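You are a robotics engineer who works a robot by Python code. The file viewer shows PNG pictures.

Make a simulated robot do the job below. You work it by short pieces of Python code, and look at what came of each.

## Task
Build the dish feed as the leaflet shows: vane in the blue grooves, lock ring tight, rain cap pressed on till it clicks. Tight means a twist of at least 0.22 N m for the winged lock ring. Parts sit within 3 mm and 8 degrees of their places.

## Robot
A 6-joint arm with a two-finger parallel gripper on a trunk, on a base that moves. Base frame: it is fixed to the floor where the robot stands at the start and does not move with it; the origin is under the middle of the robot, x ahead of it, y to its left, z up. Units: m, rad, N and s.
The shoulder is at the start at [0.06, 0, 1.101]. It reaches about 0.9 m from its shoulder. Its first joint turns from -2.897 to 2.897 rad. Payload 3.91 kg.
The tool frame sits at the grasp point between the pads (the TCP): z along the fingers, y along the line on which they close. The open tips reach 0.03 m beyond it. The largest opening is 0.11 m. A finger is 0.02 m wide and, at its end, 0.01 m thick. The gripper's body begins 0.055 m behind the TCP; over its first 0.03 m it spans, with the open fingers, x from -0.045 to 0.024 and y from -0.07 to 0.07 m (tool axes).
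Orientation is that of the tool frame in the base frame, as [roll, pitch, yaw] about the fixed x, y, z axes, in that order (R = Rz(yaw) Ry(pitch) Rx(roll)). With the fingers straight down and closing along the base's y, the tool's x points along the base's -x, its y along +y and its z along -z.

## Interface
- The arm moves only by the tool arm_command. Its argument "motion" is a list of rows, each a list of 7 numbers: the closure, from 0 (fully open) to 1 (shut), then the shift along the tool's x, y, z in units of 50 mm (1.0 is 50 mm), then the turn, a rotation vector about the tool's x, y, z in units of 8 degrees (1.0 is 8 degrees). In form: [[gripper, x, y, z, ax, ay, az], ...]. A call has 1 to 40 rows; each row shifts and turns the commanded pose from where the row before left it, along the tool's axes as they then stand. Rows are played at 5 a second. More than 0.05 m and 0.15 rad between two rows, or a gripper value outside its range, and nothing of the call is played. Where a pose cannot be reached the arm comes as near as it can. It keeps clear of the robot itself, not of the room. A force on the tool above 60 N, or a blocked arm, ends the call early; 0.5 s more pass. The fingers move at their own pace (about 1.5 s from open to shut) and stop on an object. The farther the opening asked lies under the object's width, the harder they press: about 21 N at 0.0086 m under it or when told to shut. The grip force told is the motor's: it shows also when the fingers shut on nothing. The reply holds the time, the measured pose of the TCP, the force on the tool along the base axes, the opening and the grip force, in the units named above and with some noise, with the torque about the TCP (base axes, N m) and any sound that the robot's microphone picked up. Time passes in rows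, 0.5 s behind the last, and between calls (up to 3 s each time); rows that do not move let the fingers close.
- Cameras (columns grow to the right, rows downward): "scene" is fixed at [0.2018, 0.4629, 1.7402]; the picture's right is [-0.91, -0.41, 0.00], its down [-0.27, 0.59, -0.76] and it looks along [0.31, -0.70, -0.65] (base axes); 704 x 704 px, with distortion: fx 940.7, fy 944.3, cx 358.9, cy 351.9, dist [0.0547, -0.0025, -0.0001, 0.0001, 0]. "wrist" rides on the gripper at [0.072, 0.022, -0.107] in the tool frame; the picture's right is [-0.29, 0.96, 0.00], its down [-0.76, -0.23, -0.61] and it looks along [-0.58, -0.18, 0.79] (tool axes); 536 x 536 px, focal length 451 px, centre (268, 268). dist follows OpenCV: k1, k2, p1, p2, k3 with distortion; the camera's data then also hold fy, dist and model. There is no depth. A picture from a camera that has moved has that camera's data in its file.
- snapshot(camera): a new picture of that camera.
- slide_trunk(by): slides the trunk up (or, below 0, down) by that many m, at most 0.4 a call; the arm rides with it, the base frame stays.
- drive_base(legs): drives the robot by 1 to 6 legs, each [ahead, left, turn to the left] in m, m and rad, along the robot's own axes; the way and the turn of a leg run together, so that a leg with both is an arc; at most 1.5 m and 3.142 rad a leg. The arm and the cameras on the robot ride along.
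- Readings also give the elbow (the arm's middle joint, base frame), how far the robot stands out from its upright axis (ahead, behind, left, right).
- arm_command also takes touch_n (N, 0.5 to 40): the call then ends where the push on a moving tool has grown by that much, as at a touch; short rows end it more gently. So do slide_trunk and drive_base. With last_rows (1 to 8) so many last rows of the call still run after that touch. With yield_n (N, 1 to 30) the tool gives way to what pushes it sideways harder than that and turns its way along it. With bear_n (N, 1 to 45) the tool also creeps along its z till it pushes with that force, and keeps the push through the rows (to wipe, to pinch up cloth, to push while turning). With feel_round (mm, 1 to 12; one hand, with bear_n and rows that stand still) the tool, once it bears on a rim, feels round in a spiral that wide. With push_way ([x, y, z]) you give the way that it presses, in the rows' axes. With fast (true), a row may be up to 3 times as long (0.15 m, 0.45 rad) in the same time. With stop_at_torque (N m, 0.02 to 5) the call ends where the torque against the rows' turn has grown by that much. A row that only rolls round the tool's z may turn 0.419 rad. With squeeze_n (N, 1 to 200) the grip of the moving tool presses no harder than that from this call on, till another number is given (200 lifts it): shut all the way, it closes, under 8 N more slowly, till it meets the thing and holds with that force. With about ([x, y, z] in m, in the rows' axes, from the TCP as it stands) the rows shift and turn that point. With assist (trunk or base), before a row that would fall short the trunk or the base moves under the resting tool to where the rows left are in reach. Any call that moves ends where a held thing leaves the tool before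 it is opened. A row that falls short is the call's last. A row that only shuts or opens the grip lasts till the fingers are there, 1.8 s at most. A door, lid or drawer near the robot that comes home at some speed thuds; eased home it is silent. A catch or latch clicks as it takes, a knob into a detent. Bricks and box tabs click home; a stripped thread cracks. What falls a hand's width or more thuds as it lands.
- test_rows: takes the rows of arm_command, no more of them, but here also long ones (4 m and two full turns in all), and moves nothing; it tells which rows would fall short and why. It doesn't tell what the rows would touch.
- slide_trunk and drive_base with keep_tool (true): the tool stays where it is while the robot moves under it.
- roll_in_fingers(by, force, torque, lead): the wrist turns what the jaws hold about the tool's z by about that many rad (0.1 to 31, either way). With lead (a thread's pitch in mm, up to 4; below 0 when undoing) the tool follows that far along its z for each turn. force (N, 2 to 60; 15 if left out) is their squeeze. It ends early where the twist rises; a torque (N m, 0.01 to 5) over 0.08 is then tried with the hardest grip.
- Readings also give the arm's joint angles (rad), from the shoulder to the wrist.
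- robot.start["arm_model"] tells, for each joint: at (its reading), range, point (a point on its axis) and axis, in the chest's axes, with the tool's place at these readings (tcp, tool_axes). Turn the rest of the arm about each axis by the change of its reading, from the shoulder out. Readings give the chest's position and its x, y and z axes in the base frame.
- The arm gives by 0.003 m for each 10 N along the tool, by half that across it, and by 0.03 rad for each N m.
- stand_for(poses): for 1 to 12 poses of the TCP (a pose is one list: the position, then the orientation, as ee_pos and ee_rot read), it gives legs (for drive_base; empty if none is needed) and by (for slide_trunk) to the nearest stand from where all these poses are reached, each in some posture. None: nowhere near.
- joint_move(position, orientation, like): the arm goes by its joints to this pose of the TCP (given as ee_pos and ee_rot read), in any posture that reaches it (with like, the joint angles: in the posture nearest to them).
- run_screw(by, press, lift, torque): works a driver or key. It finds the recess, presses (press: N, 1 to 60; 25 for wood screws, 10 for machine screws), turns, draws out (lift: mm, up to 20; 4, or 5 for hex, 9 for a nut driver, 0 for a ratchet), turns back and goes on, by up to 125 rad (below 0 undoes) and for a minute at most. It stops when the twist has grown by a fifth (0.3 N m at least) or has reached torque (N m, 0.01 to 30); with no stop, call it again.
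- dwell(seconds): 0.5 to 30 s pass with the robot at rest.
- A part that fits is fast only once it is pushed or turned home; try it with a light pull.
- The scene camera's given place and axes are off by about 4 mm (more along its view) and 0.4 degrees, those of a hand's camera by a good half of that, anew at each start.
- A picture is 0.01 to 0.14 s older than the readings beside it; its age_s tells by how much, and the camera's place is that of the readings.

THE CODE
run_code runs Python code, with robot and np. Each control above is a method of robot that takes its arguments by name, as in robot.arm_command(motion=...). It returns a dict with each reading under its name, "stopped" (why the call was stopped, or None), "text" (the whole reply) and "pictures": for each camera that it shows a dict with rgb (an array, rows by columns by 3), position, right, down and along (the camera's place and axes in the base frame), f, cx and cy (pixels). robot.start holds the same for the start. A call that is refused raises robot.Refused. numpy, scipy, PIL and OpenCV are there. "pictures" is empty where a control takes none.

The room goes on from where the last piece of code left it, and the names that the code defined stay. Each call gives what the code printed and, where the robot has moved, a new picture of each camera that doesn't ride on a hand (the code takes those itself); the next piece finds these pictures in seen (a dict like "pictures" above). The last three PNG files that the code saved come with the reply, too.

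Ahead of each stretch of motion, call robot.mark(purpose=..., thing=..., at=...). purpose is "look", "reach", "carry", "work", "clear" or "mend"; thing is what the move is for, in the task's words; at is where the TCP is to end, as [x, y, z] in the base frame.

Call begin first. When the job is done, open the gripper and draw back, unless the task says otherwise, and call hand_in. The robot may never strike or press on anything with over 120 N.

Request:
begin()

```text
The code runs in /workdir/runs/start0.
clock: 0.0
ee_pos: [-0.0704, -0.3842, 1.2014]
ee_rot: [3.141, 0.0, -3.14]
force: [-0.4, 0.8, -0.1]
ft_torque: [0.02, 0.02, -0.01]
opening: 0.1099
grasp_force: 0.1
joint angles: [1.897, 0.284, 0.0, 1.353, 0.0, 1.504, -1.897]
elbow: [0.0382, -0.0683, 1.46]
trunk travel left (down, up): [-0.541, 0.049]
robot x, y, heading: [0.0025, 0.0011, -0.005]
stands out: [0.296, 0.296, 0.296, 0.455]
chest position: [-0.0009, -0.0008, 1.1014]
chest axes: [[1.0, 0.0, 0.0005], [0.0, 1.0, 0.0003], [-0.0005, -0.0003, 1.0]]
at 0 s; pictures: scene
```

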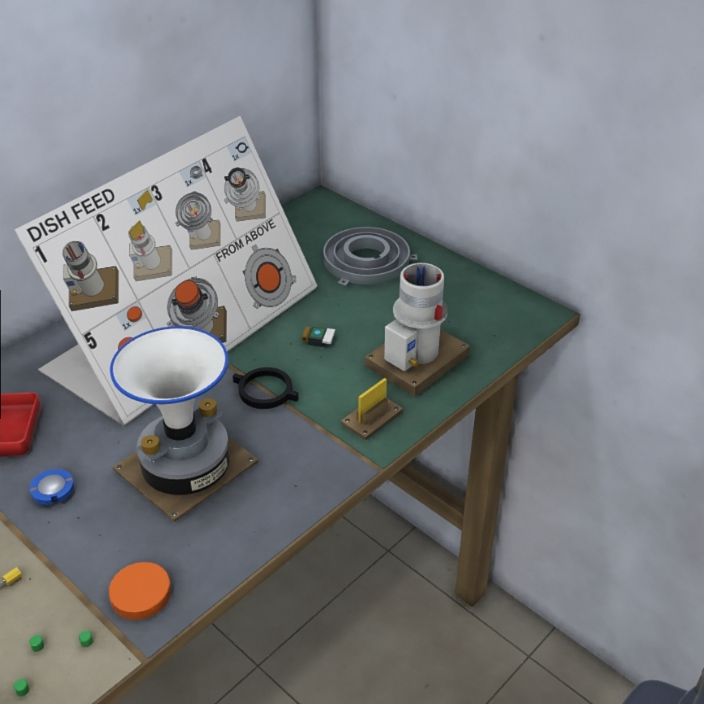

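```python
import numpy as np, cv2
from PIL import Image
S=robot.start
for k,v in S.items():
    if k!='pictures': print(k,v)
for c,p in S['pictures'].items():
    print(c,{k:v for k,v in p.items() if k!='rgb'})
sc=S['pictures']['scene']
def crop(p,x0,y0,x1,y1,s,name):
    rgb=p['rgb'] if isinstance(p,dict) else p
    im=Image.fromarray(np.asarray(rgb).astype(np.uint8)).crop((x0,y0,x1,y1)).resize((int((x1-x0)*s),int((y1-y0)*s)),Image.BICUBIC); im.save(name)
crop(sc,0,100,330,430,3.5,'a.png')
crop(sc,290,200,510,450,5,'b.png')
w=robot.snapshot(camera='wrist')
print(w.keys()); 
wp=w['pictures']['wrist']
print({k:v for k,v in wp.items() if k!='rgb'})
crop(wp,0,0,536,536,1.5,'c.png')
```

```text
stopped None
text clock: 0.0
ee_pos: [-0.0704, -0.3842, 1.2014]
ee_rot: [3.141, 0.0, -3.14]
force: [-0.4, 0.8, -0.1]
ft_torque: [0.02, 0.02, -0.01]
opening: 0.1099
grasp_force: 0.1
joint angles: [1.897, 0.284, 0.0, 1.353, 0.0, 1.504, -1.897]
elbow: [0.0382, -0.0683, 1.46]
trunk travel left (down, up): [-0.541, 0.049]
robot x, y, heading: [0.0025, 0.0011, -0.005]
stands out: [0.296, 0.296, 0.296, 0.455]
chest position: [-0.0009, -0.0008, 1.1014]
chest axes: [[1.0, 0.0, 0.0005], [0.0, 1.0, 0.0003], [-0.0005, -0.0003, 1.0]]
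clock 0.0
ee_pos [-0.0704, -0.3842, 1.2014]
ee_rot [3.141, 0.0, -3.14]
force [-0.4, 0.8, -0.1]
ft_torque [0.02, 0.02, -0.01]
opening 0.1099
grasp_force 0.1
joint angles [1.897, 0.284, 0.0, 1.353, 0.0, 1.504, -1.897]
elbow [0.0382, -0.0683, 1.46]
trunk travel left (down, up) [-0.541, 0.049]
robot x, y, heading [0.0025, 0.0011, -0.005]
stands out [0.296, 0.296, 0.296, 0.455]
chest position [-0.0009, -0.0008, 1.1014]
chest axes [[1.0, 0.0, 0.0005], [0.0, 1.0, 0.0003], [-0.0005, -0.0003, 1.0]]
arm_model {'at': [1.8977, 0.28397, 0.0, 1.3535, 0.0, 1.50412, -1.8977], 'range': [[-2.86234, 2.86234], [-1.46608, 2.05949], [0.0, 0.0], [0.03491, 2.6529], [-2.86234, 2.86234], [-2.00713, 2.00713], [-3.00197, 3.00197]], 'point': [[0.0605, 0.0003, -0.1655], [0.0606, 0.0003, 0.0001], [0.0508, -0.0286, 0.105], [0.0373, -0.0689, 0.358], [0.0035, -0.1686, 0.3209], [-0.0697, -0.3845, 0.3058], [-0.0698, -0.3845, 0.2358]], 'axis': [[-0.0005, -0.0003, -1.0], [0.9471, -0.3211, -0.0004], [0.0, 0.0, 0.0], [0.9471, -0.3211, -0.0004], [-0.3204, -0.945, -0.0662], [0.9471, -0.321, -0.0005], [-0.0006, -0.0003, -1.0]], 'slides': [False, False, False, False, False, False, False], 'tcp': [-0.0699, -0.3846, 0.1008], 'tool_axes': [[-1.0, -0.0001, 0.0006], [-0.0001, 1.0, -0.0003], [-0.0006, -0.0003, -1.0]]}
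scene {'position': array([0.2018, 0.4629, 1.7402]), 'right': array([-0.9117, -0.4108,  0.    ]), 'down': array([-0.2652,  0.5887, -0.7636]), 'along': array([ 0.3137, -0.6962, -0.6457]), 'f': 940.7, 'cx': 358.9, 'cy': 351.9, 'fy': 944.3, 'dist': array([ 0.0547, -0.0025, -0.0001,  0.0001,  0.    ]), 'model': 'radial', 'age_s': 0.051}
wrist {'position': array([-0.1423, -0.3637,  1.3082]), 'right': array([ 2.895e-01,  9.572e-01, -8.000e-04]), 'down': array([ 0.7593, -0.2291,  0.6091]), 'along': array([ 0.5828, -0.1769, -0.7931]), 'f': 450.6, 'cx': 268.0, 'cy': 268.0, 'age_s': 0.024}
dict_keys(['stopped', 'text', 'taken', 'pictures'])
{'position': array([-0.1423, -0.3637,  1.3082]), 'right': array([ 2.895e-01,  9.572e-01, -8.000e-04]), 'down': array([ 0.7593, -0.2291,  0.6091]), 'along': array([ 0.5828, -0.1769, -0.7931]), 'f': 450.6, 'cx': 268.0, 'cy': 268.0, 'age_s': 0.024}
at 0 s; pictures: a.png, b.png, c.png
```

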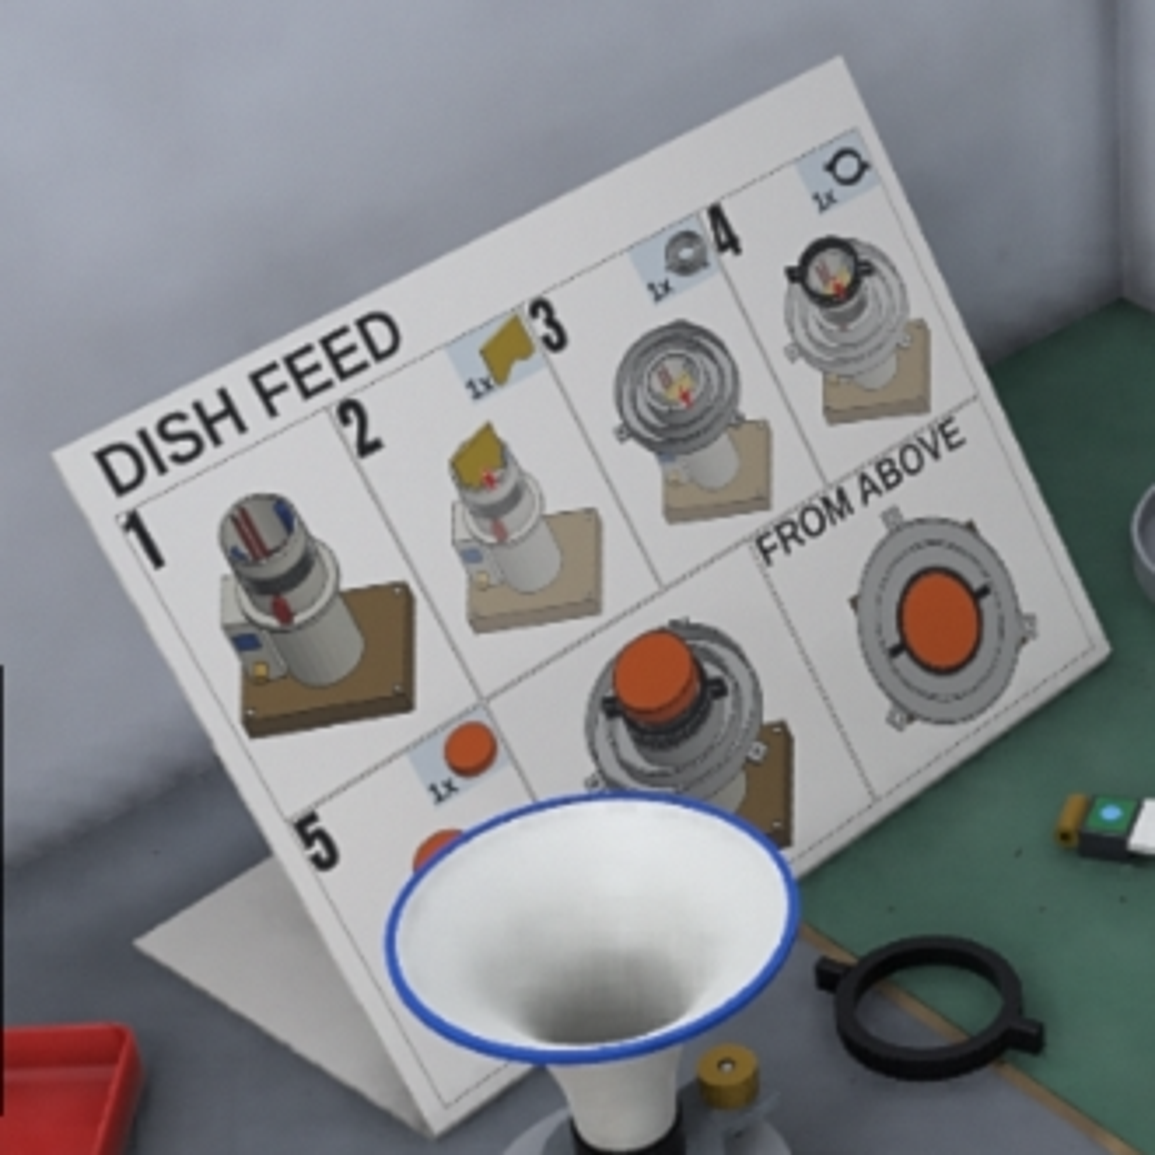

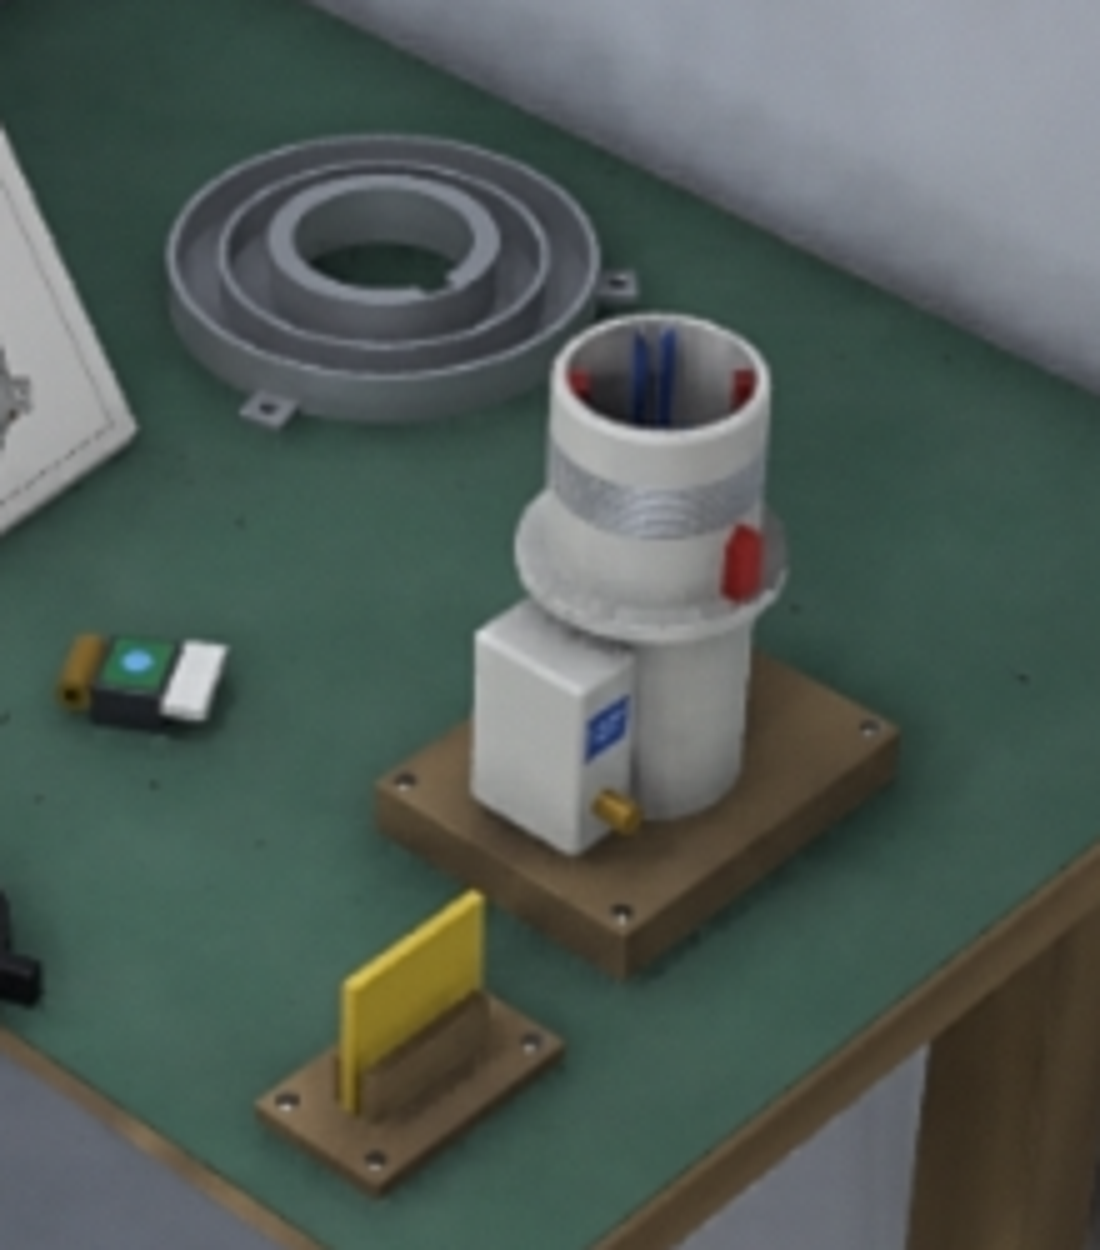

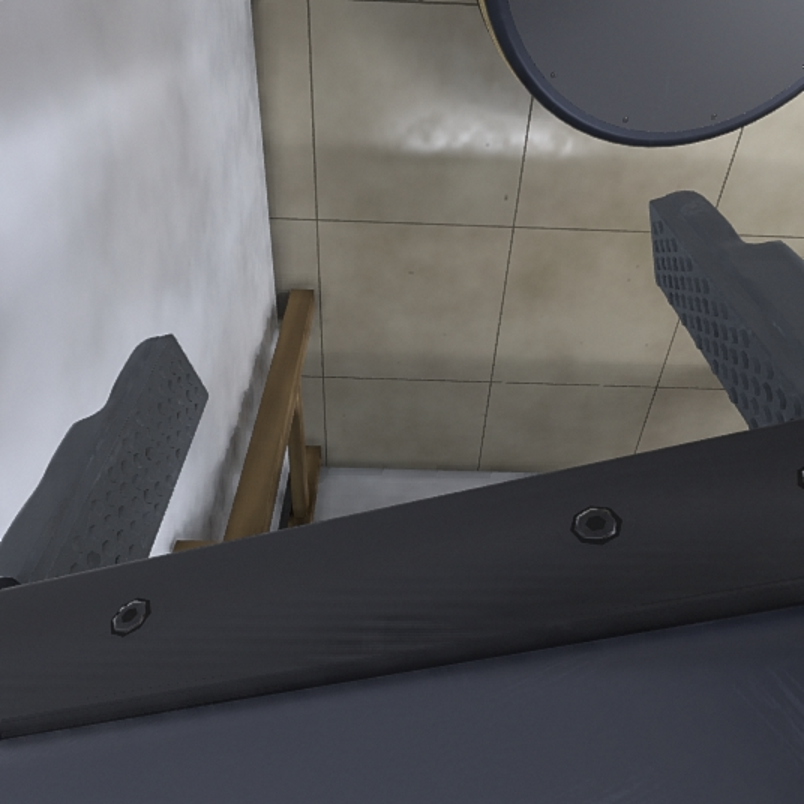

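```python
from scipy.spatial.transform import Rotation as Rot
def ray(p,u,v):
    K=np.array([[p['f'],0,p['cx']],[0,p.get('fy',p['f']),p['cy']],[0,0,1.]])
    d=np.asarray(p.get('dist',np.zeros(5)),float)
    x,y=cv2.undistortPoints(np.array([[[u,v]]],float),K,d)[0,0]
    r=x*p['right']+y*p['down']+p['along']; return r/np.linalg.norm(r)
def onz(p,u,v,z):
    r=ray(p,u,v); return p['position']+r*(z-p['position'][2])/r[2]
def proj(p,X):
    X=np.atleast_2d(X)-p['position']
    x=X@p['right']/(X@p['along']); y=X@p['down']/(X@p['along'])
    if 'dist' in p:
        k1,k2,p1,p2,k3=p['dist']; r2=x*x+y*y; s=1+k1*r2+k2*r2*r2+k3*r2**3
        x,y=x*s+2*p1*x*y+p2*(r2+2*x*x), y*s+p1*(r2+2*y*y)+2*p2*x*y
    return np.c_[p['f']*x+p['cx'],p.get('fy',p['f'])*y+p['cy']]
def tri(obs):
    A=np.zeros((3,3));b=np.zeros(3)
    for p,u,v in obs:
        r=ray(p,u,v);M=np.eye(3)-np.outer(r,r);A+=M;b+=M@p['position']
    X=np.linalg.solve(A,b)
    return X,[np.round(proj(p,X)[0]-[u,v],1) for p,u,v in obs]
def snap(cam,n=6):
    ps=[robot.snapshot(camera=cam)['pictures'][cam] for i in range(n)]
    p=dict(ps[-1]); p['rgb']=np.mean([q['rgb'].astype(float) for q in ps],0)
    for k in ('position','right','down','along'): p[k]=np.mean([q[k] for q in ps],0)
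    return p
np.set_printoptions(precision=4,suppress=True)
sc0=snap('scene',12)
crop(sc0,0,0,704,704,1.7,'a.png')
crop(sc0,20,130,300,330,4.5,'b.png')
crop(sc0,310,215,480,345,8,'c.png')
print(onz(sc0,471,605,0), onz(wp,314/1.5,291/1.5,0),onz(wp,291/1.5,291/1.5,0))
print(tri([(sc0,579,314),(wp,176/1.5,542/1.5)]))
for z in (0.7,0.75,0.8,0.85,0.9):
    print(z,onz(sc0,579,314,z),onz(sc0,320,185,z),onz(sc0,147,660,z))
print(robot.snapshot(camera='scene')['text'])
```

```text
[ 0.478  -0.7414  0.    ] [ 0.4736 -0.7503  0.    ] [ 0.4592 -0.798  -0.    ]
(array([ 0.3734, -0.8015,  0.78  ]), [array([0.3, 3.4]), array([-1.6,  2.9])])
0.7 [ 0.3906 -0.9162  0.7   ] [ 1.0122 -1.1312  0.7   ] [ 0.7046 -0.0193  0.7   ]
0.75 [ 0.3815 -0.8499  0.75  ] [ 0.9733 -1.0546  0.75  ] [0.6805 0.0038 0.75  ]
0.8 [ 0.3725 -0.7836  0.8   ] [ 0.9343 -0.978   0.8   ] [0.6563 0.027  0.8   ]
0.85 [ 0.3634 -0.7173  0.85  ] [ 0.8954 -0.9014  0.85  ] [0.6321 0.0502 0.85  ]
0.9 [ 0.3543 -0.651   0.9   ] [ 0.8564 -0.8247  0.9   ] [0.6079 0.0734 0.9   ]
taken
at 0 s; pictures: a.png, b.png, c.png
```

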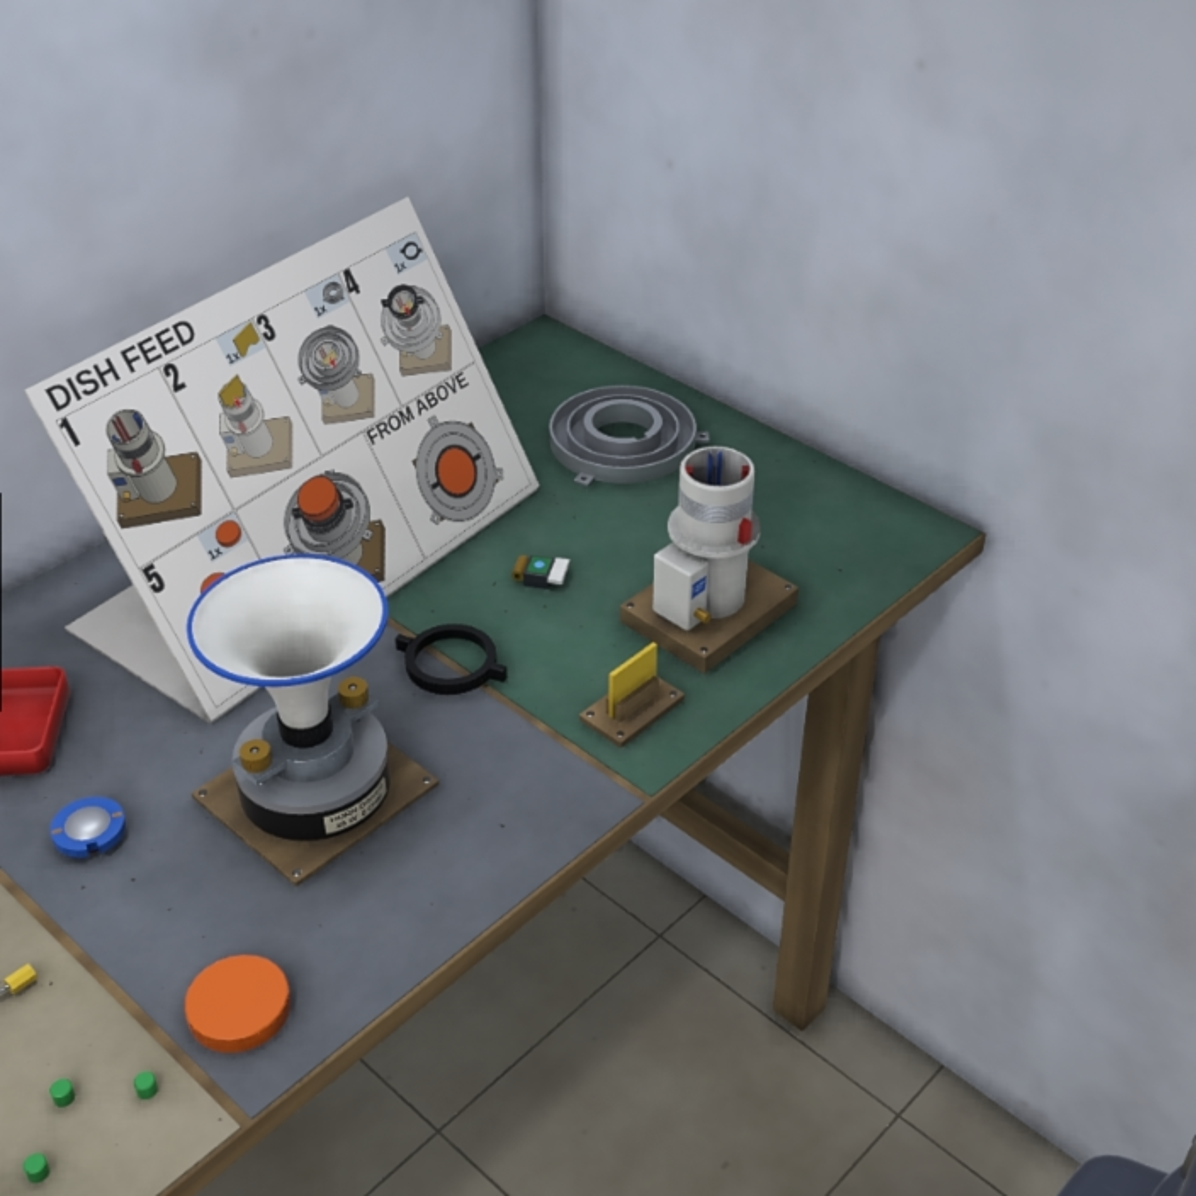

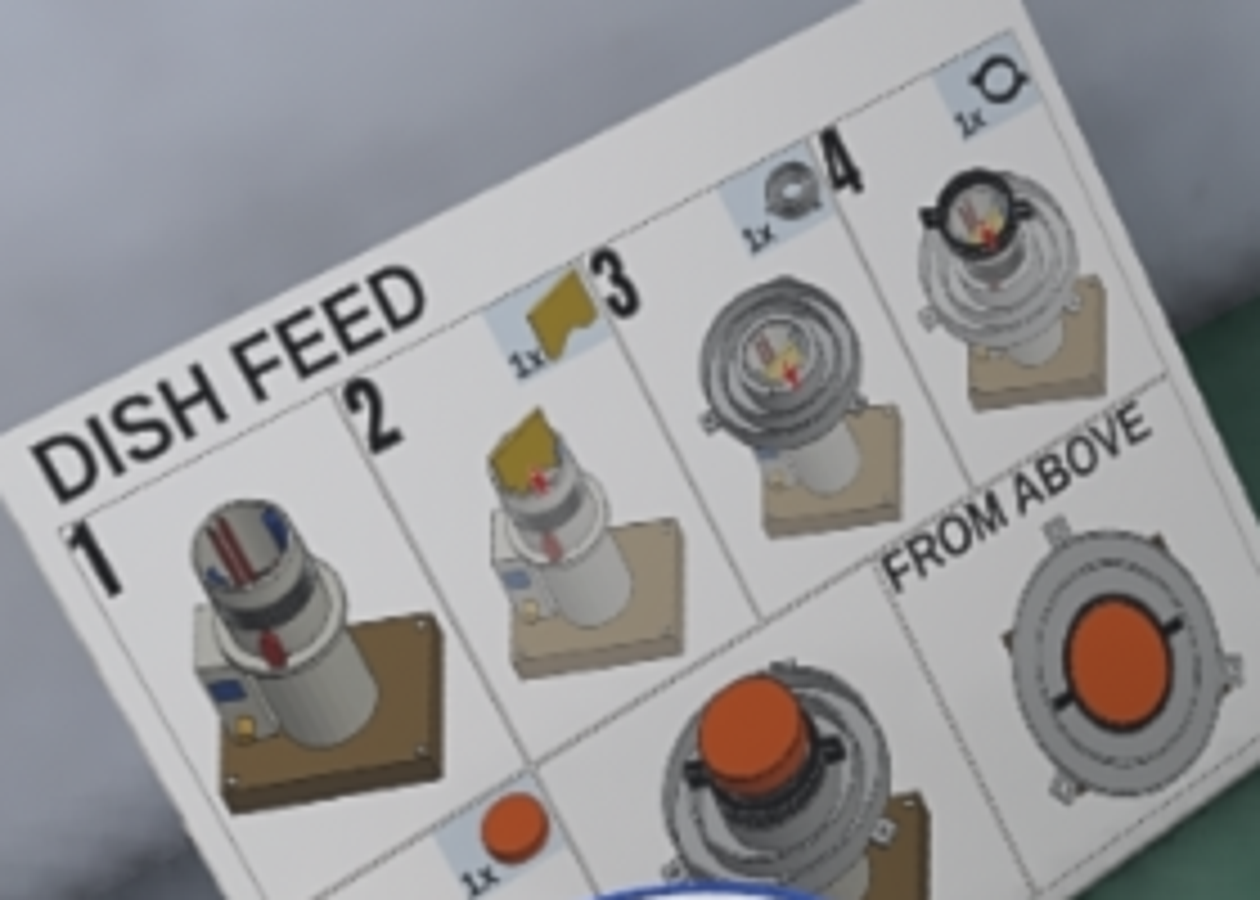

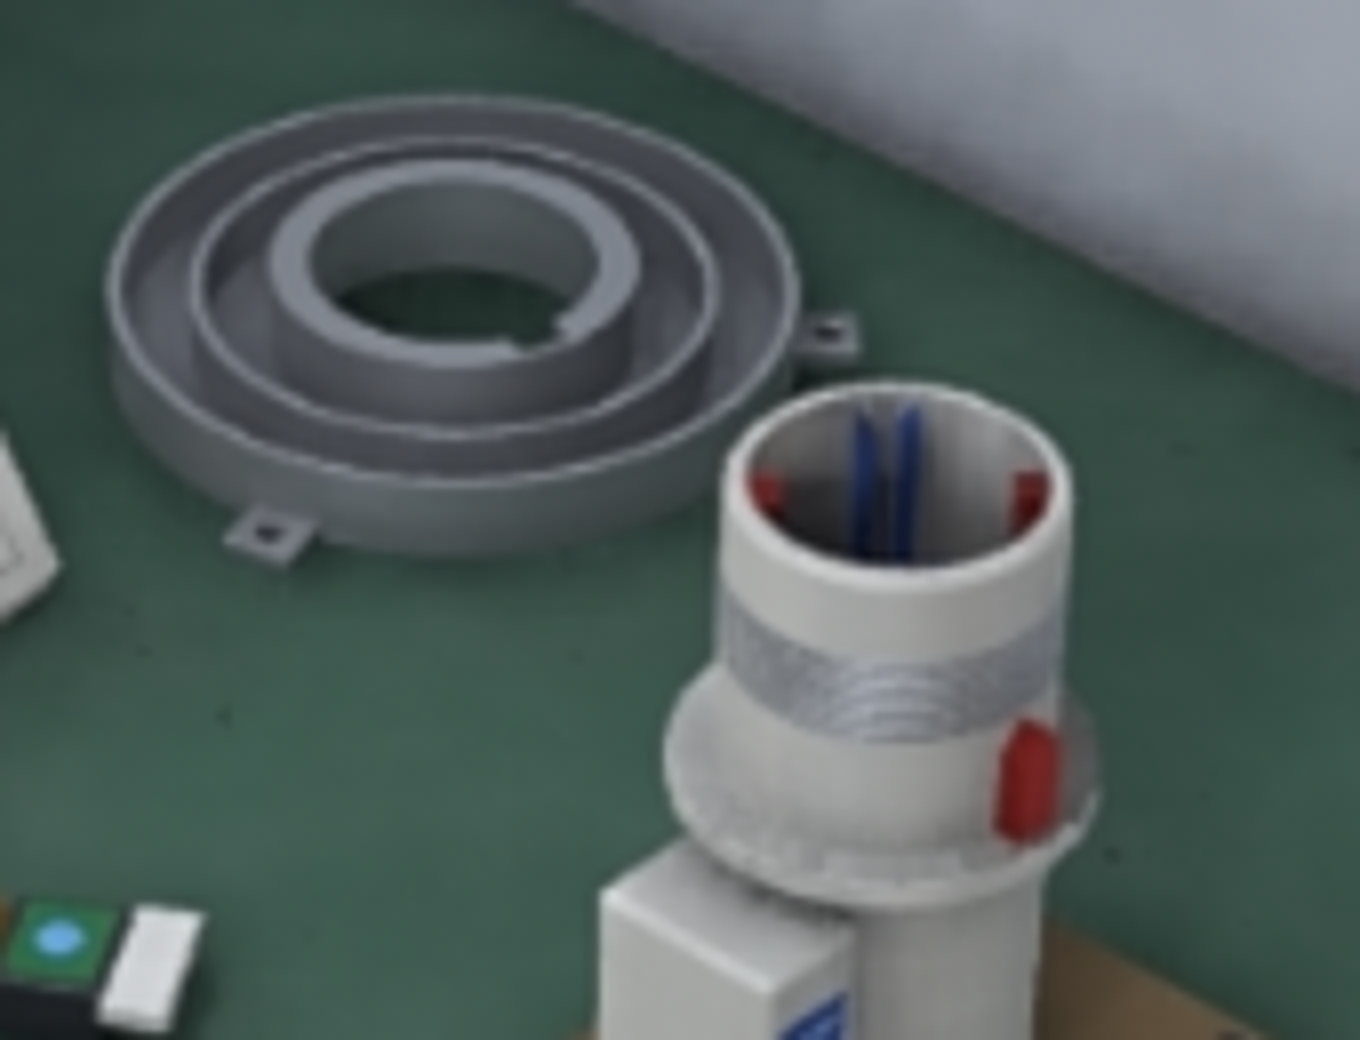

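```python
def ortho(p,z,x0,x1,y0,y1,res,name=None,grid=None):
    # picture: up = +x, left = +y
    xs=np.arange(x1,x0,-res); ys=np.arange(y1,y0,-res)
    X,Y=np.meshgrid(xs,ys,indexing='ij')
    uv=proj(p,np.c_[X.ravel(),Y.ravel(),np.full(X.size,z)]).reshape(*X.shape,2).astype(np.float32)
    im=cv2.remap(np.clip(p['rgb'],0,255).astype(np.uint8),uv[...,0],uv[...,1],cv2.INTER_CUBIC)
    if grid:
        im=np.ascontiguousarray(im)
        for gx in np.arange(np.ceil(x0/grid)*grid,x1,grid):
            r=int(round((x1-gx)/res)); ov=im.copy(); cv2.line(ov,(0,r),(im.shape[1],r),(255,255,0),1); im=cv2.addWeighted(ov,.35,im,.65,0); cv2.putText(im,'%.3f'%gx,(2,r-2),0,.45,(255,0,255),1)
        for gy in np.arange(np.ceil(y0/grid)*grid,y1,grid):
            c=int(round((y1-gy)/res)); ov=im.copy(); cv2.line(ov,(c,0),(c,im.shape[0]),(255,255,0),1); im=cv2.addWeighted(ov,.35,im,.65,0); cv2.putText(im,'%.3f'%gy,(c+2,12),0,.45,(255,0,255),1)
    if name: Image.fromarray(im).save(name)
    return im
ortho(sc0,0.78,0.3,1.2,-1.05,0.15,0.001,'a.png',0.1)
zt=0.78
for n,(u,v,z) in dict(cap=(140,586,.795),lock=(266,385,.79),scalar=(367,251,.80),vstand=(372,414,.786),feedbase=(417.5,355,.795),horn=(185,464,.785)).items(): print(n,onz(sc0,u,v,z))
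for z in (.88,.9,.92,.94): print(z,onz(sc0,422.3,275,z))
for z in (.82,.83,.84,.85): print(z,onz(sc0,359.6,396.5,z),onz(sc0,385.5,378.5,z))
for z in (.9,.93,.96,.99): print(z,onz(sc0,170,364,z))
crop(sc0,335,360,415,445,12,'b.png')
crop(sc0,220,350,310,420,12,'c.png')
```

```text
cap [ 0.7223 -0.0541  0.795 ]
lock [ 0.7591 -0.4344  0.79  ]
scalar [ 0.7587 -0.808   0.8   ]
vstand [ 0.5906 -0.4465  0.786 ]
feedbase [ 0.5752 -0.5868  0.795 ]
horn [ 0.7863 -0.2517  0.785 ]
0.88 [ 0.6055 -0.6748  0.88  ]
0.9 [ 0.5961 -0.6483  0.9   ]
0.92 [ 0.5867 -0.6219  0.92  ]
0.94 [ 0.5774 -0.5954  0.94  ]
0.82 [ 0.6074 -0.4397  0.82  ] [ 0.5886 -0.4904  0.82  ]
0.83 [ 0.603  -0.4299  0.83  ] [ 0.5844 -0.4801  0.83  ]
0.84 [ 0.5986 -0.4201  0.84  ] [ 0.5802 -0.4697  0.84  ]
0.85 [ 0.5942 -0.4103  0.85  ] [ 0.576  -0.4594  0.85  ]
0.9 [ 0.8337 -0.3143  0.9   ]
0.93 [ 0.8112 -0.2866  0.93  ]
0.96 [ 0.7886 -0.2588  0.96  ]
0.99 [ 0.766  -0.2311  0.99  ]
at 0 s; pictures: a.png, b.png, c.png
```

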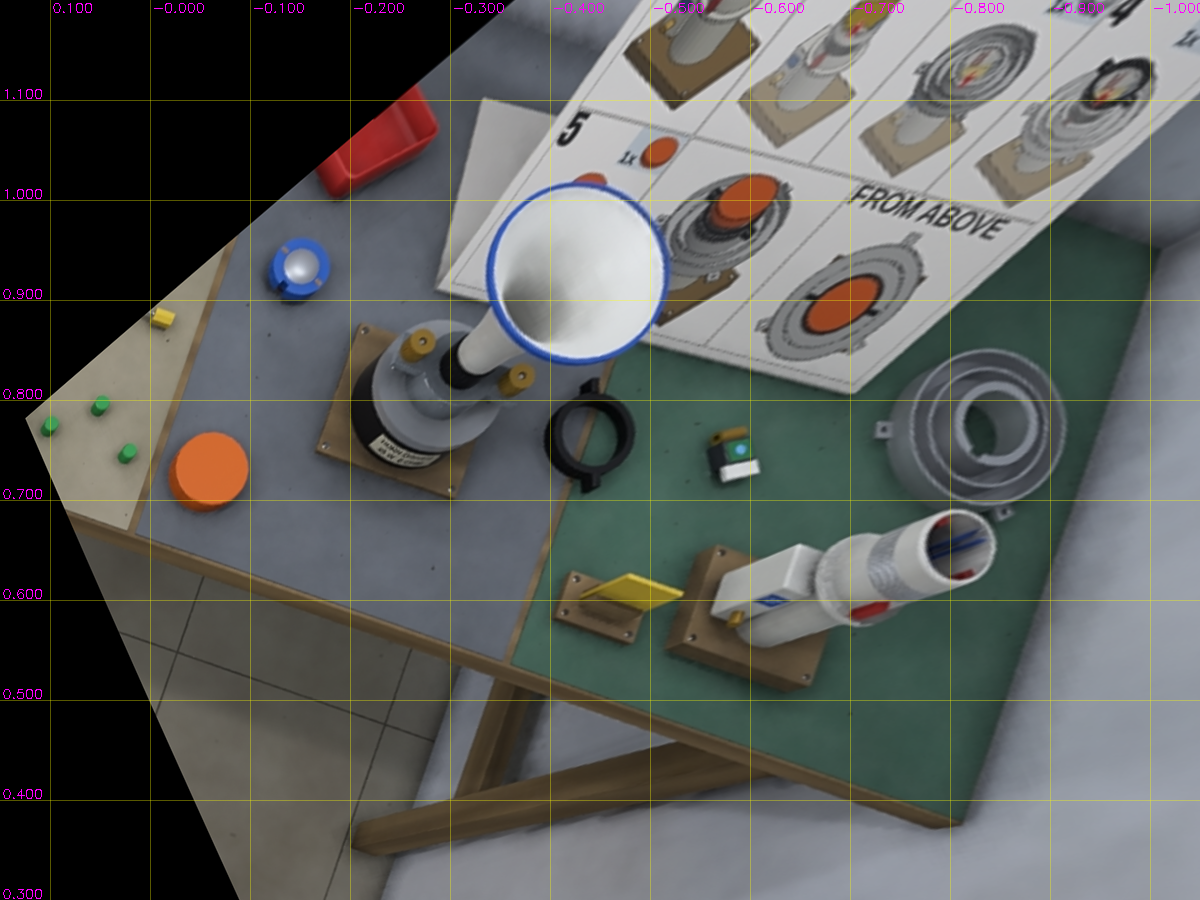

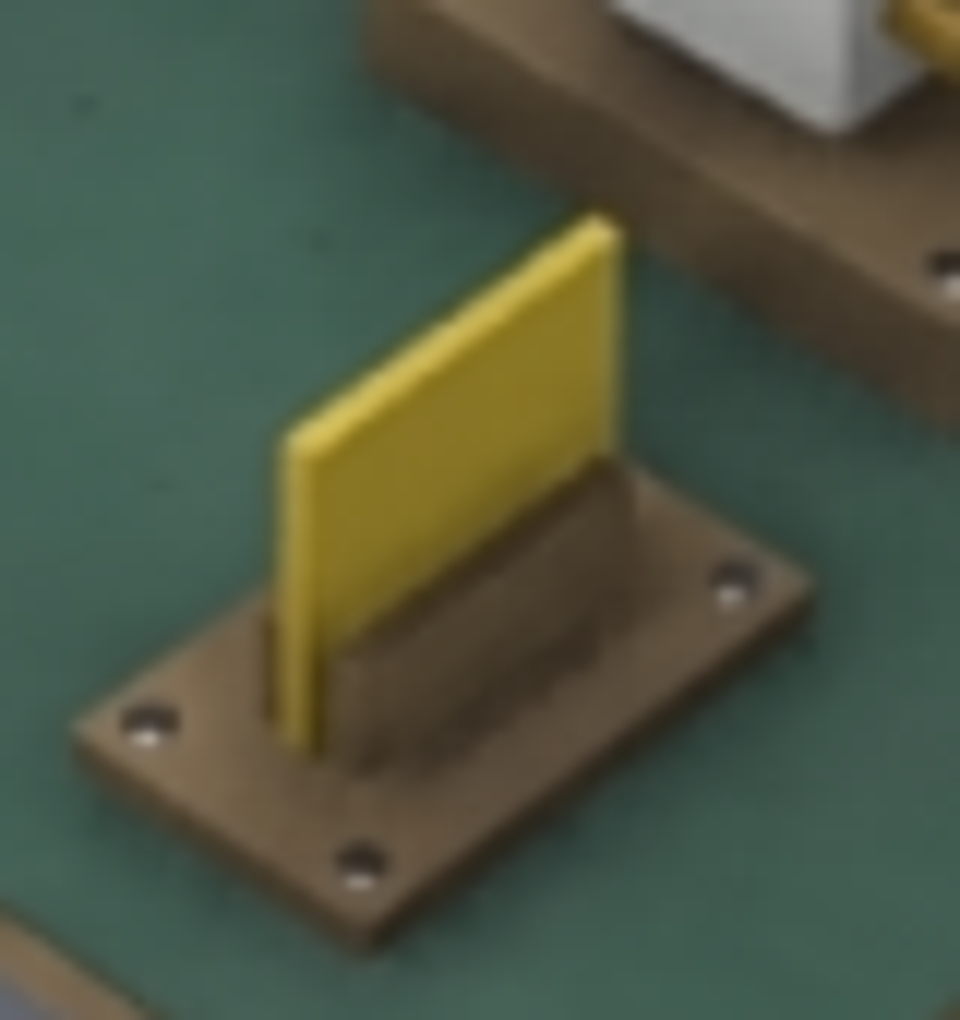

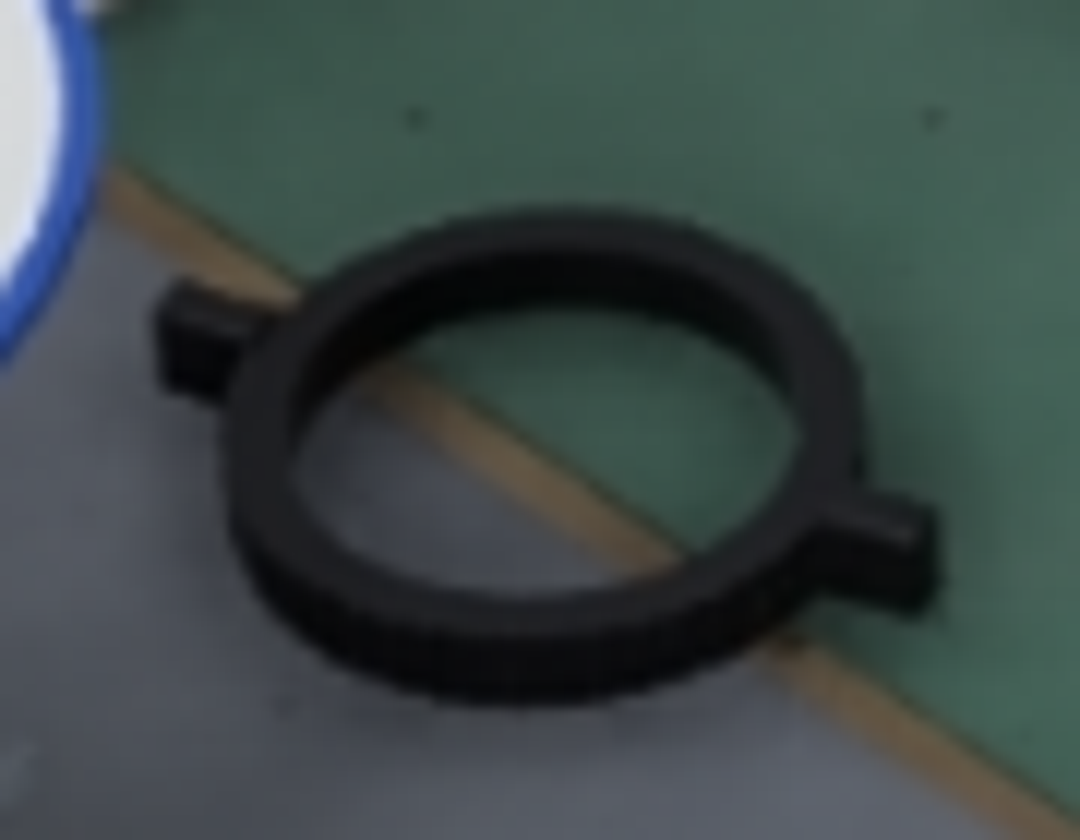

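```python
from scipy.interpolate import CubicSpline, PchipInterpolator
def Rdown(yaw): return Rot.from_euler('xyz',[np.pi,0,yaw])
D=np.deg2rad
last=dict(robot.start); log=[]
def upd(r,show=True):
    global last
    last=r; log.append({k:v for k,v in r.items() if k!='pictures'})
    if show: print(r['text'])
    return r
def pose(): return np.array(last['ee_pos'],float),Rot.from_euler('xyz',last['ee_rot'])
def rows_from(P,Rs,G,p0=None,R0=None):
    if p0 is None: p0,R0=pose()
    rows=[]
    for p,R,g in zip(P,Rs,G):
        d=R0.inv().apply(p-p0)/0.05; r=(R0.inv()*R).as_rotvec()/D(8)
        rows.append([float(g),*map(float,d),*map(float,r)]); p0,R0=p,R
    return rows
def ease(n,a=0.25):
    t=(np.arange(n)+.5)/n; v=np.minimum(1,np.minimum(t,1-t)/a); v=np.sin(v*np.pi/2); return np.cumsum(v)/v.sum()
def plan(ctrl,dyaw=None,Rend=None,g0=0,g1=None,vmax=0.04,wmax=0.13,nmin=4,rspan=(0,1),gspan=(0,1),start=None):
    # Bezier curve from the present pose through control points; turn by dyaw on the way
    from math import comb
    p0,R0=start if start else pose()
    C=np.array([p0]+[np.array(c,float) for c in ctrl]); m=len(C)-1
    t=np.linspace(0,1,400); B=sum(comb(m,i)*((1-t)**(m-i)*t**i)[:,None]*C[i] for i in range(m+1))
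    L=np.r_[0,np.cumsum(np.linalg.norm(np.diff(B,axis=0),axis=1))]+t*1e-9
    if Rend is None: Rend=R0
    if dyaw is None: dyaw=(Rend*R0.inv()).as_rotvec()[2]
    rest=((Rot.from_rotvec([0,0,dyaw])*R0).inv()*Rend).as_rotvec()
    if g1 is None: g1=g0
    for n in range(nmin,200):
        s=ease(n)
        P=np.array([np.interp(s*L[-1],L,B[:,k]) for k in range(3)]).T
        sr=np.clip((s-rspan[0])/(rspan[1]-rspan[0]),0,1)
        Rs=[Rot.from_rotvec([0,0,dyaw*a])*R0*Rot.from_rotvec(rest*a) for a in sr]
        G=g0+(g1-g0)*np.clip((s-gspan[0])/(gspan[1]-gspan[0]),0,1)
        rows=np.array(rows_from(P,Rs,G,p0,R0))
        if np.linalg.norm(rows[:,1:4],axis=1).max()*.05<=vmax and np.linalg.norm(rows[:,4:],axis=1).max()*D(8)<=wmax: break
    plan.P=P
    return rows.tolist()
a=onz(sc0,579,314,.78);b=onz(sc0,147,660,.78); th=np.arctan2(*(b-a)[1::-1])-np.pi/2; print(np.rad2deg(th))
U=np.array([np.cos(th),np.sin(th),0]);W=np.array([-np.sin(th),np.cos(th),0]);Z=np.array([0,0,1.])
print('edge u',a@U,'end w',a@W,'wall foot',onz(sc0,560,633,0)@W,onz(wp,268/1.5,218/1.5,0)@W,'leg',onz(sc0,471,605,0)@U,onz(sc0,471,605,0)@W)
print('elbow px',proj(sc0,np.array(S['elbow'])))
for uv in [(430,97),(536,0),(330,0)]: print([onz(wp,*uv,z) for z in (.2,.3)])
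poses=[[.592,-.447,.855,np.pi,0,D(70.7)],[.575,-.587,.95,np.pi,0,D(115.7)],[.759,-.808,.82,np.pi,0,D(150)],[.759,-.808,1.0,np.pi,0,D(150)],[.759,-.434,.812,np.pi,0,D(180)],[.722,-.054,.812,np.pi,0,D(180)]]
print(robot.stand_for(poses=poses))
Bt=0.33*U-0.25*W
V=np.array([[np.sin(th)/th,-(1-np.cos(th))/th],[(1-np.cos(th))/th,np.sin(th)/th]])
leg=[*np.linalg.solve(V,Bt[:2]),th]; print(Bt,leg)
hov=np.array([.592,-.447,1.08])+0.07*W+0.02*U
pre=Rot.from_rotvec([0,0,-th]).apply(hov-Bt); print(pre)
rows1=plan([[0.2,-0.42,1.2],[0.42,-0.2,1.12],pre],Rend=Rdown(D(90)),vmax=0.046)
print(len(rows1),np.linalg.norm(plan.P[:,:2]-[.06,0],axis=1)); print(robot.test_rows(motion=rows1)['text'])
```

```text
-19.296201850437573
edge u 0.622675590589009 end w -0.6403406330147327 wall foot -0.6174137631452733 -0.6384773322533093 leg 0.6961228711759941 -0.5418207107649775
elbow px [[1071.4526  244.049 ]]
[array([ 0.289 , -0.0888,  0.2   ]), array([ 0.2501, -0.1136,  0.3   ])]
[array([0.1486, 0.1432, 0.2   ]), array([0.1223, 0.0974, 0.3   ])]
[array([ 0.0217, -0.2764,  0.2   ]), array([ 0.0069, -0.2842,  0.3   ])]
{'stopped': None, 'text': 'legs: [[0.3, -0.375, 0.0]]\nby: 0.0', 'legs': [[0.3, -0.375, 0.0]], 'by': 0.0, 'pictures': {}}
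[ 0.2288 -0.345   0.    ] [np.float64(0.2847771929141134), np.float64(-0.3032016288423773), np.float64(-0.3367822554195581)]
[0.3965 0.0937 1.08  ]
21 [0.4044 0.4006 0.3949 0.3877 0.3798 0.372  0.3645 0.3573 0.3506 0.3445
 0.3393 0.3351 0.3321 0.3305 0.3305 0.3321 0.3355 0.34   0.3446 0.348
 0.3493]
every row is in reach
at 0 s; pictures: scene
```

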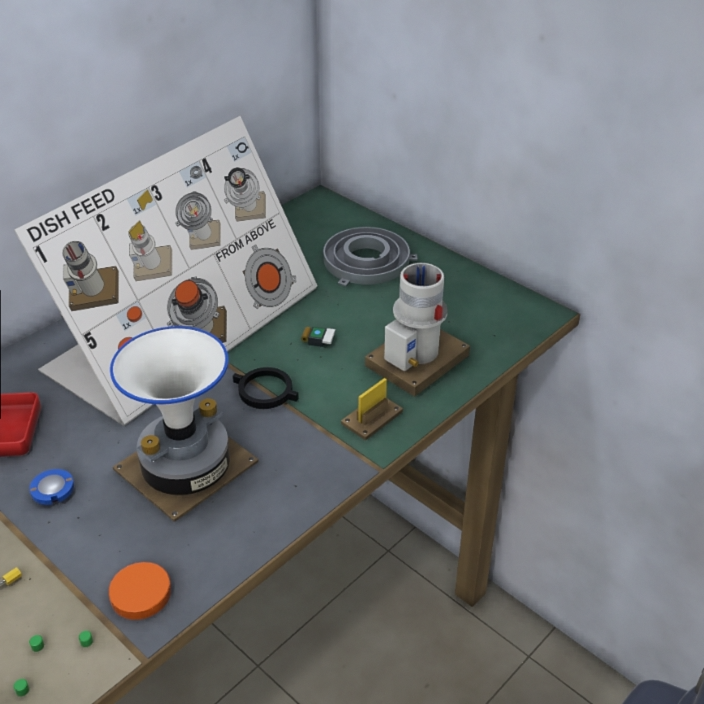

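```python
Bt=0.35*U-0.24*W
hov=np.array([.59,-.43,1.10])+0.07*W+0.02*U
pre=Rot.from_rotvec([0,0,-th]).apply(hov-Bt); print(pre)
rows1=plan([[0.2,-0.42,1.2],[0.42,-0.2,1.13],pre],Rend=Rdown(D(90)),vmax=0.044)
robot.mark(purpose='reach',thing='vane',at=[float(x) for x in hov])
r=upd(robot.arm_command(motion=rows1))
w1=snap('wrist'); crop(w1,0,0,536,536,2,'a.png')
```

```text
[0.3689 0.0991 1.1   ]
clock: 5.4
ee_pos: [0.3684, 0.097, 1.1001]
ee_rot: [-3.141, 0.004, 1.57]
force: [-0.3, -0.3, 1.3]
ft_torque: [0.02, -0.01, -0.01]
opening: 0.1099
grasp_force: 0.1
joint angles: [-0.305, 0.155, 0.0, 1.82, -0.003, 1.169, 1.876]
elbow: [0.0832, 0.0085, 1.4642]
joints allow a turn about the tool's z of: [1.047, -4.887]
trunk travel left (down, up): [-0.541, 0.049]
robot x, y, heading: [0.0025, 0.0011, -0.005]
stands out: [0.439, 0.296, 0.296, 0.296]
chest position: [0.0007, -0.0007, 1.1015]
chest axes: [[1.0, 0.0, -0.0002], [0.0, 1.0, -0.0006], [0.0002, 0.0006, 1.0]]
at 5 s; pictures: scene, a.png
```

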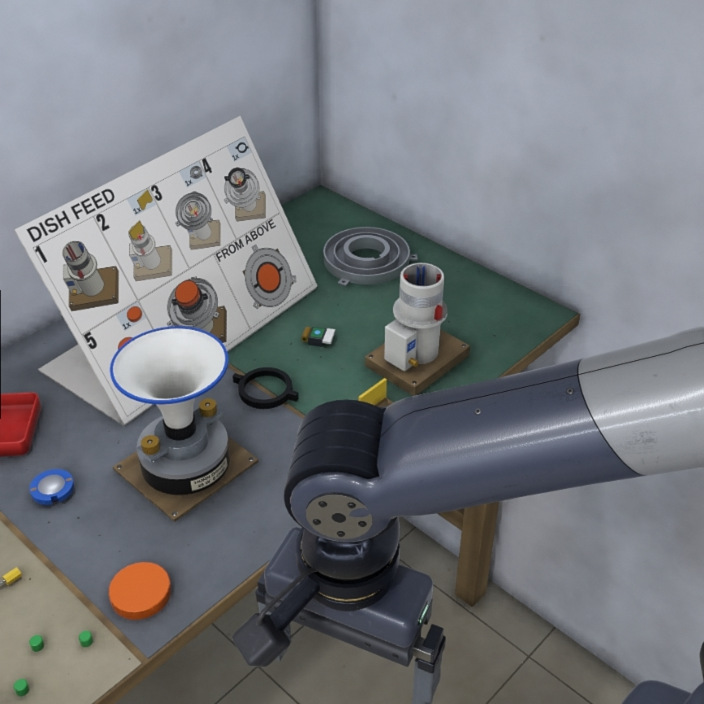

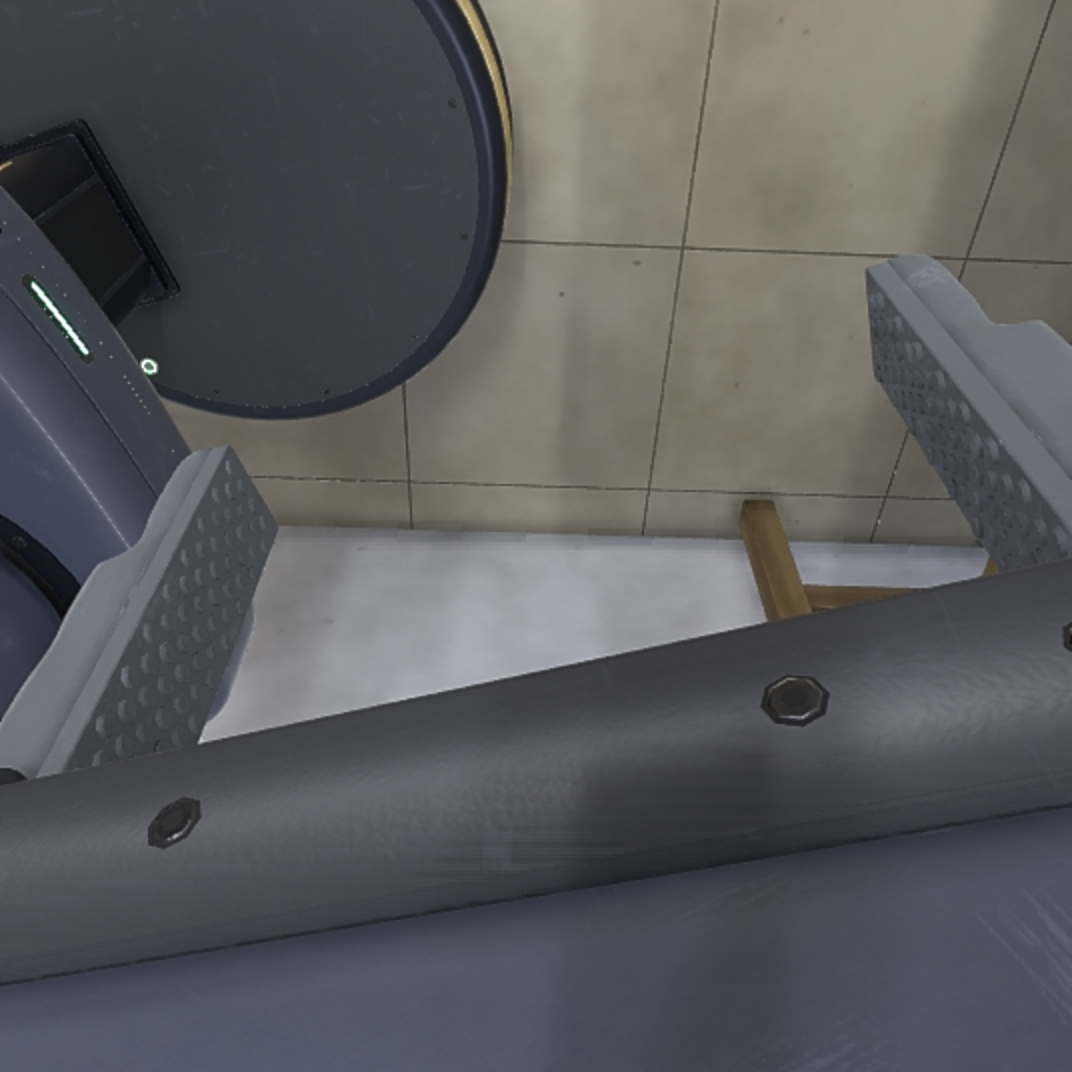

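```python
sc1=snap('scene')
leg=[float(x) for x in (*np.linalg.solve(V,Bt[:2]),th)]; print(Bt,leg)
r=upd(robot.drive_base(legs=[leg]))
w2=snap('wrist',8); crop(w2,0,0,536,536,2,'a.png'); sc2=snap('scene')
```

```text
[ 0.251  -0.3422  0.    ] [0.3062717087270631, -0.2966641491286468, -0.3367822554195581]
clock: 8.1
ee_pos: [0.6336, -0.374, 1.0994]
ee_rot: [-3.138, 0.006, 1.226]
force: [0.1, 0.7, -0.3]
ft_torque: [0.03, -0.03, 0.02]
opening: 0.1099
grasp_force: 0.0
joint angles: [-0.304, 0.157, 0.0, 1.82, -0.003, 1.168, 1.874]
elbow: [0.3352, -0.3618, 1.4628]
trunk travel left (down, up): [-0.541, 0.049]
robot x, y, heading: [0.2556, -0.3421, -0.348]
stands out: [0.439, 0.296, 0.296, 0.296]
chest position: [0.2543, -0.3405, 1.1015]
chest axes: [[0.9411, -0.3381, -0.0001], [0.3381, 0.9411, -0.0008], [0.0004, 0.0007, 1.0]]
at 8 s; pictures: scene, a.png
```

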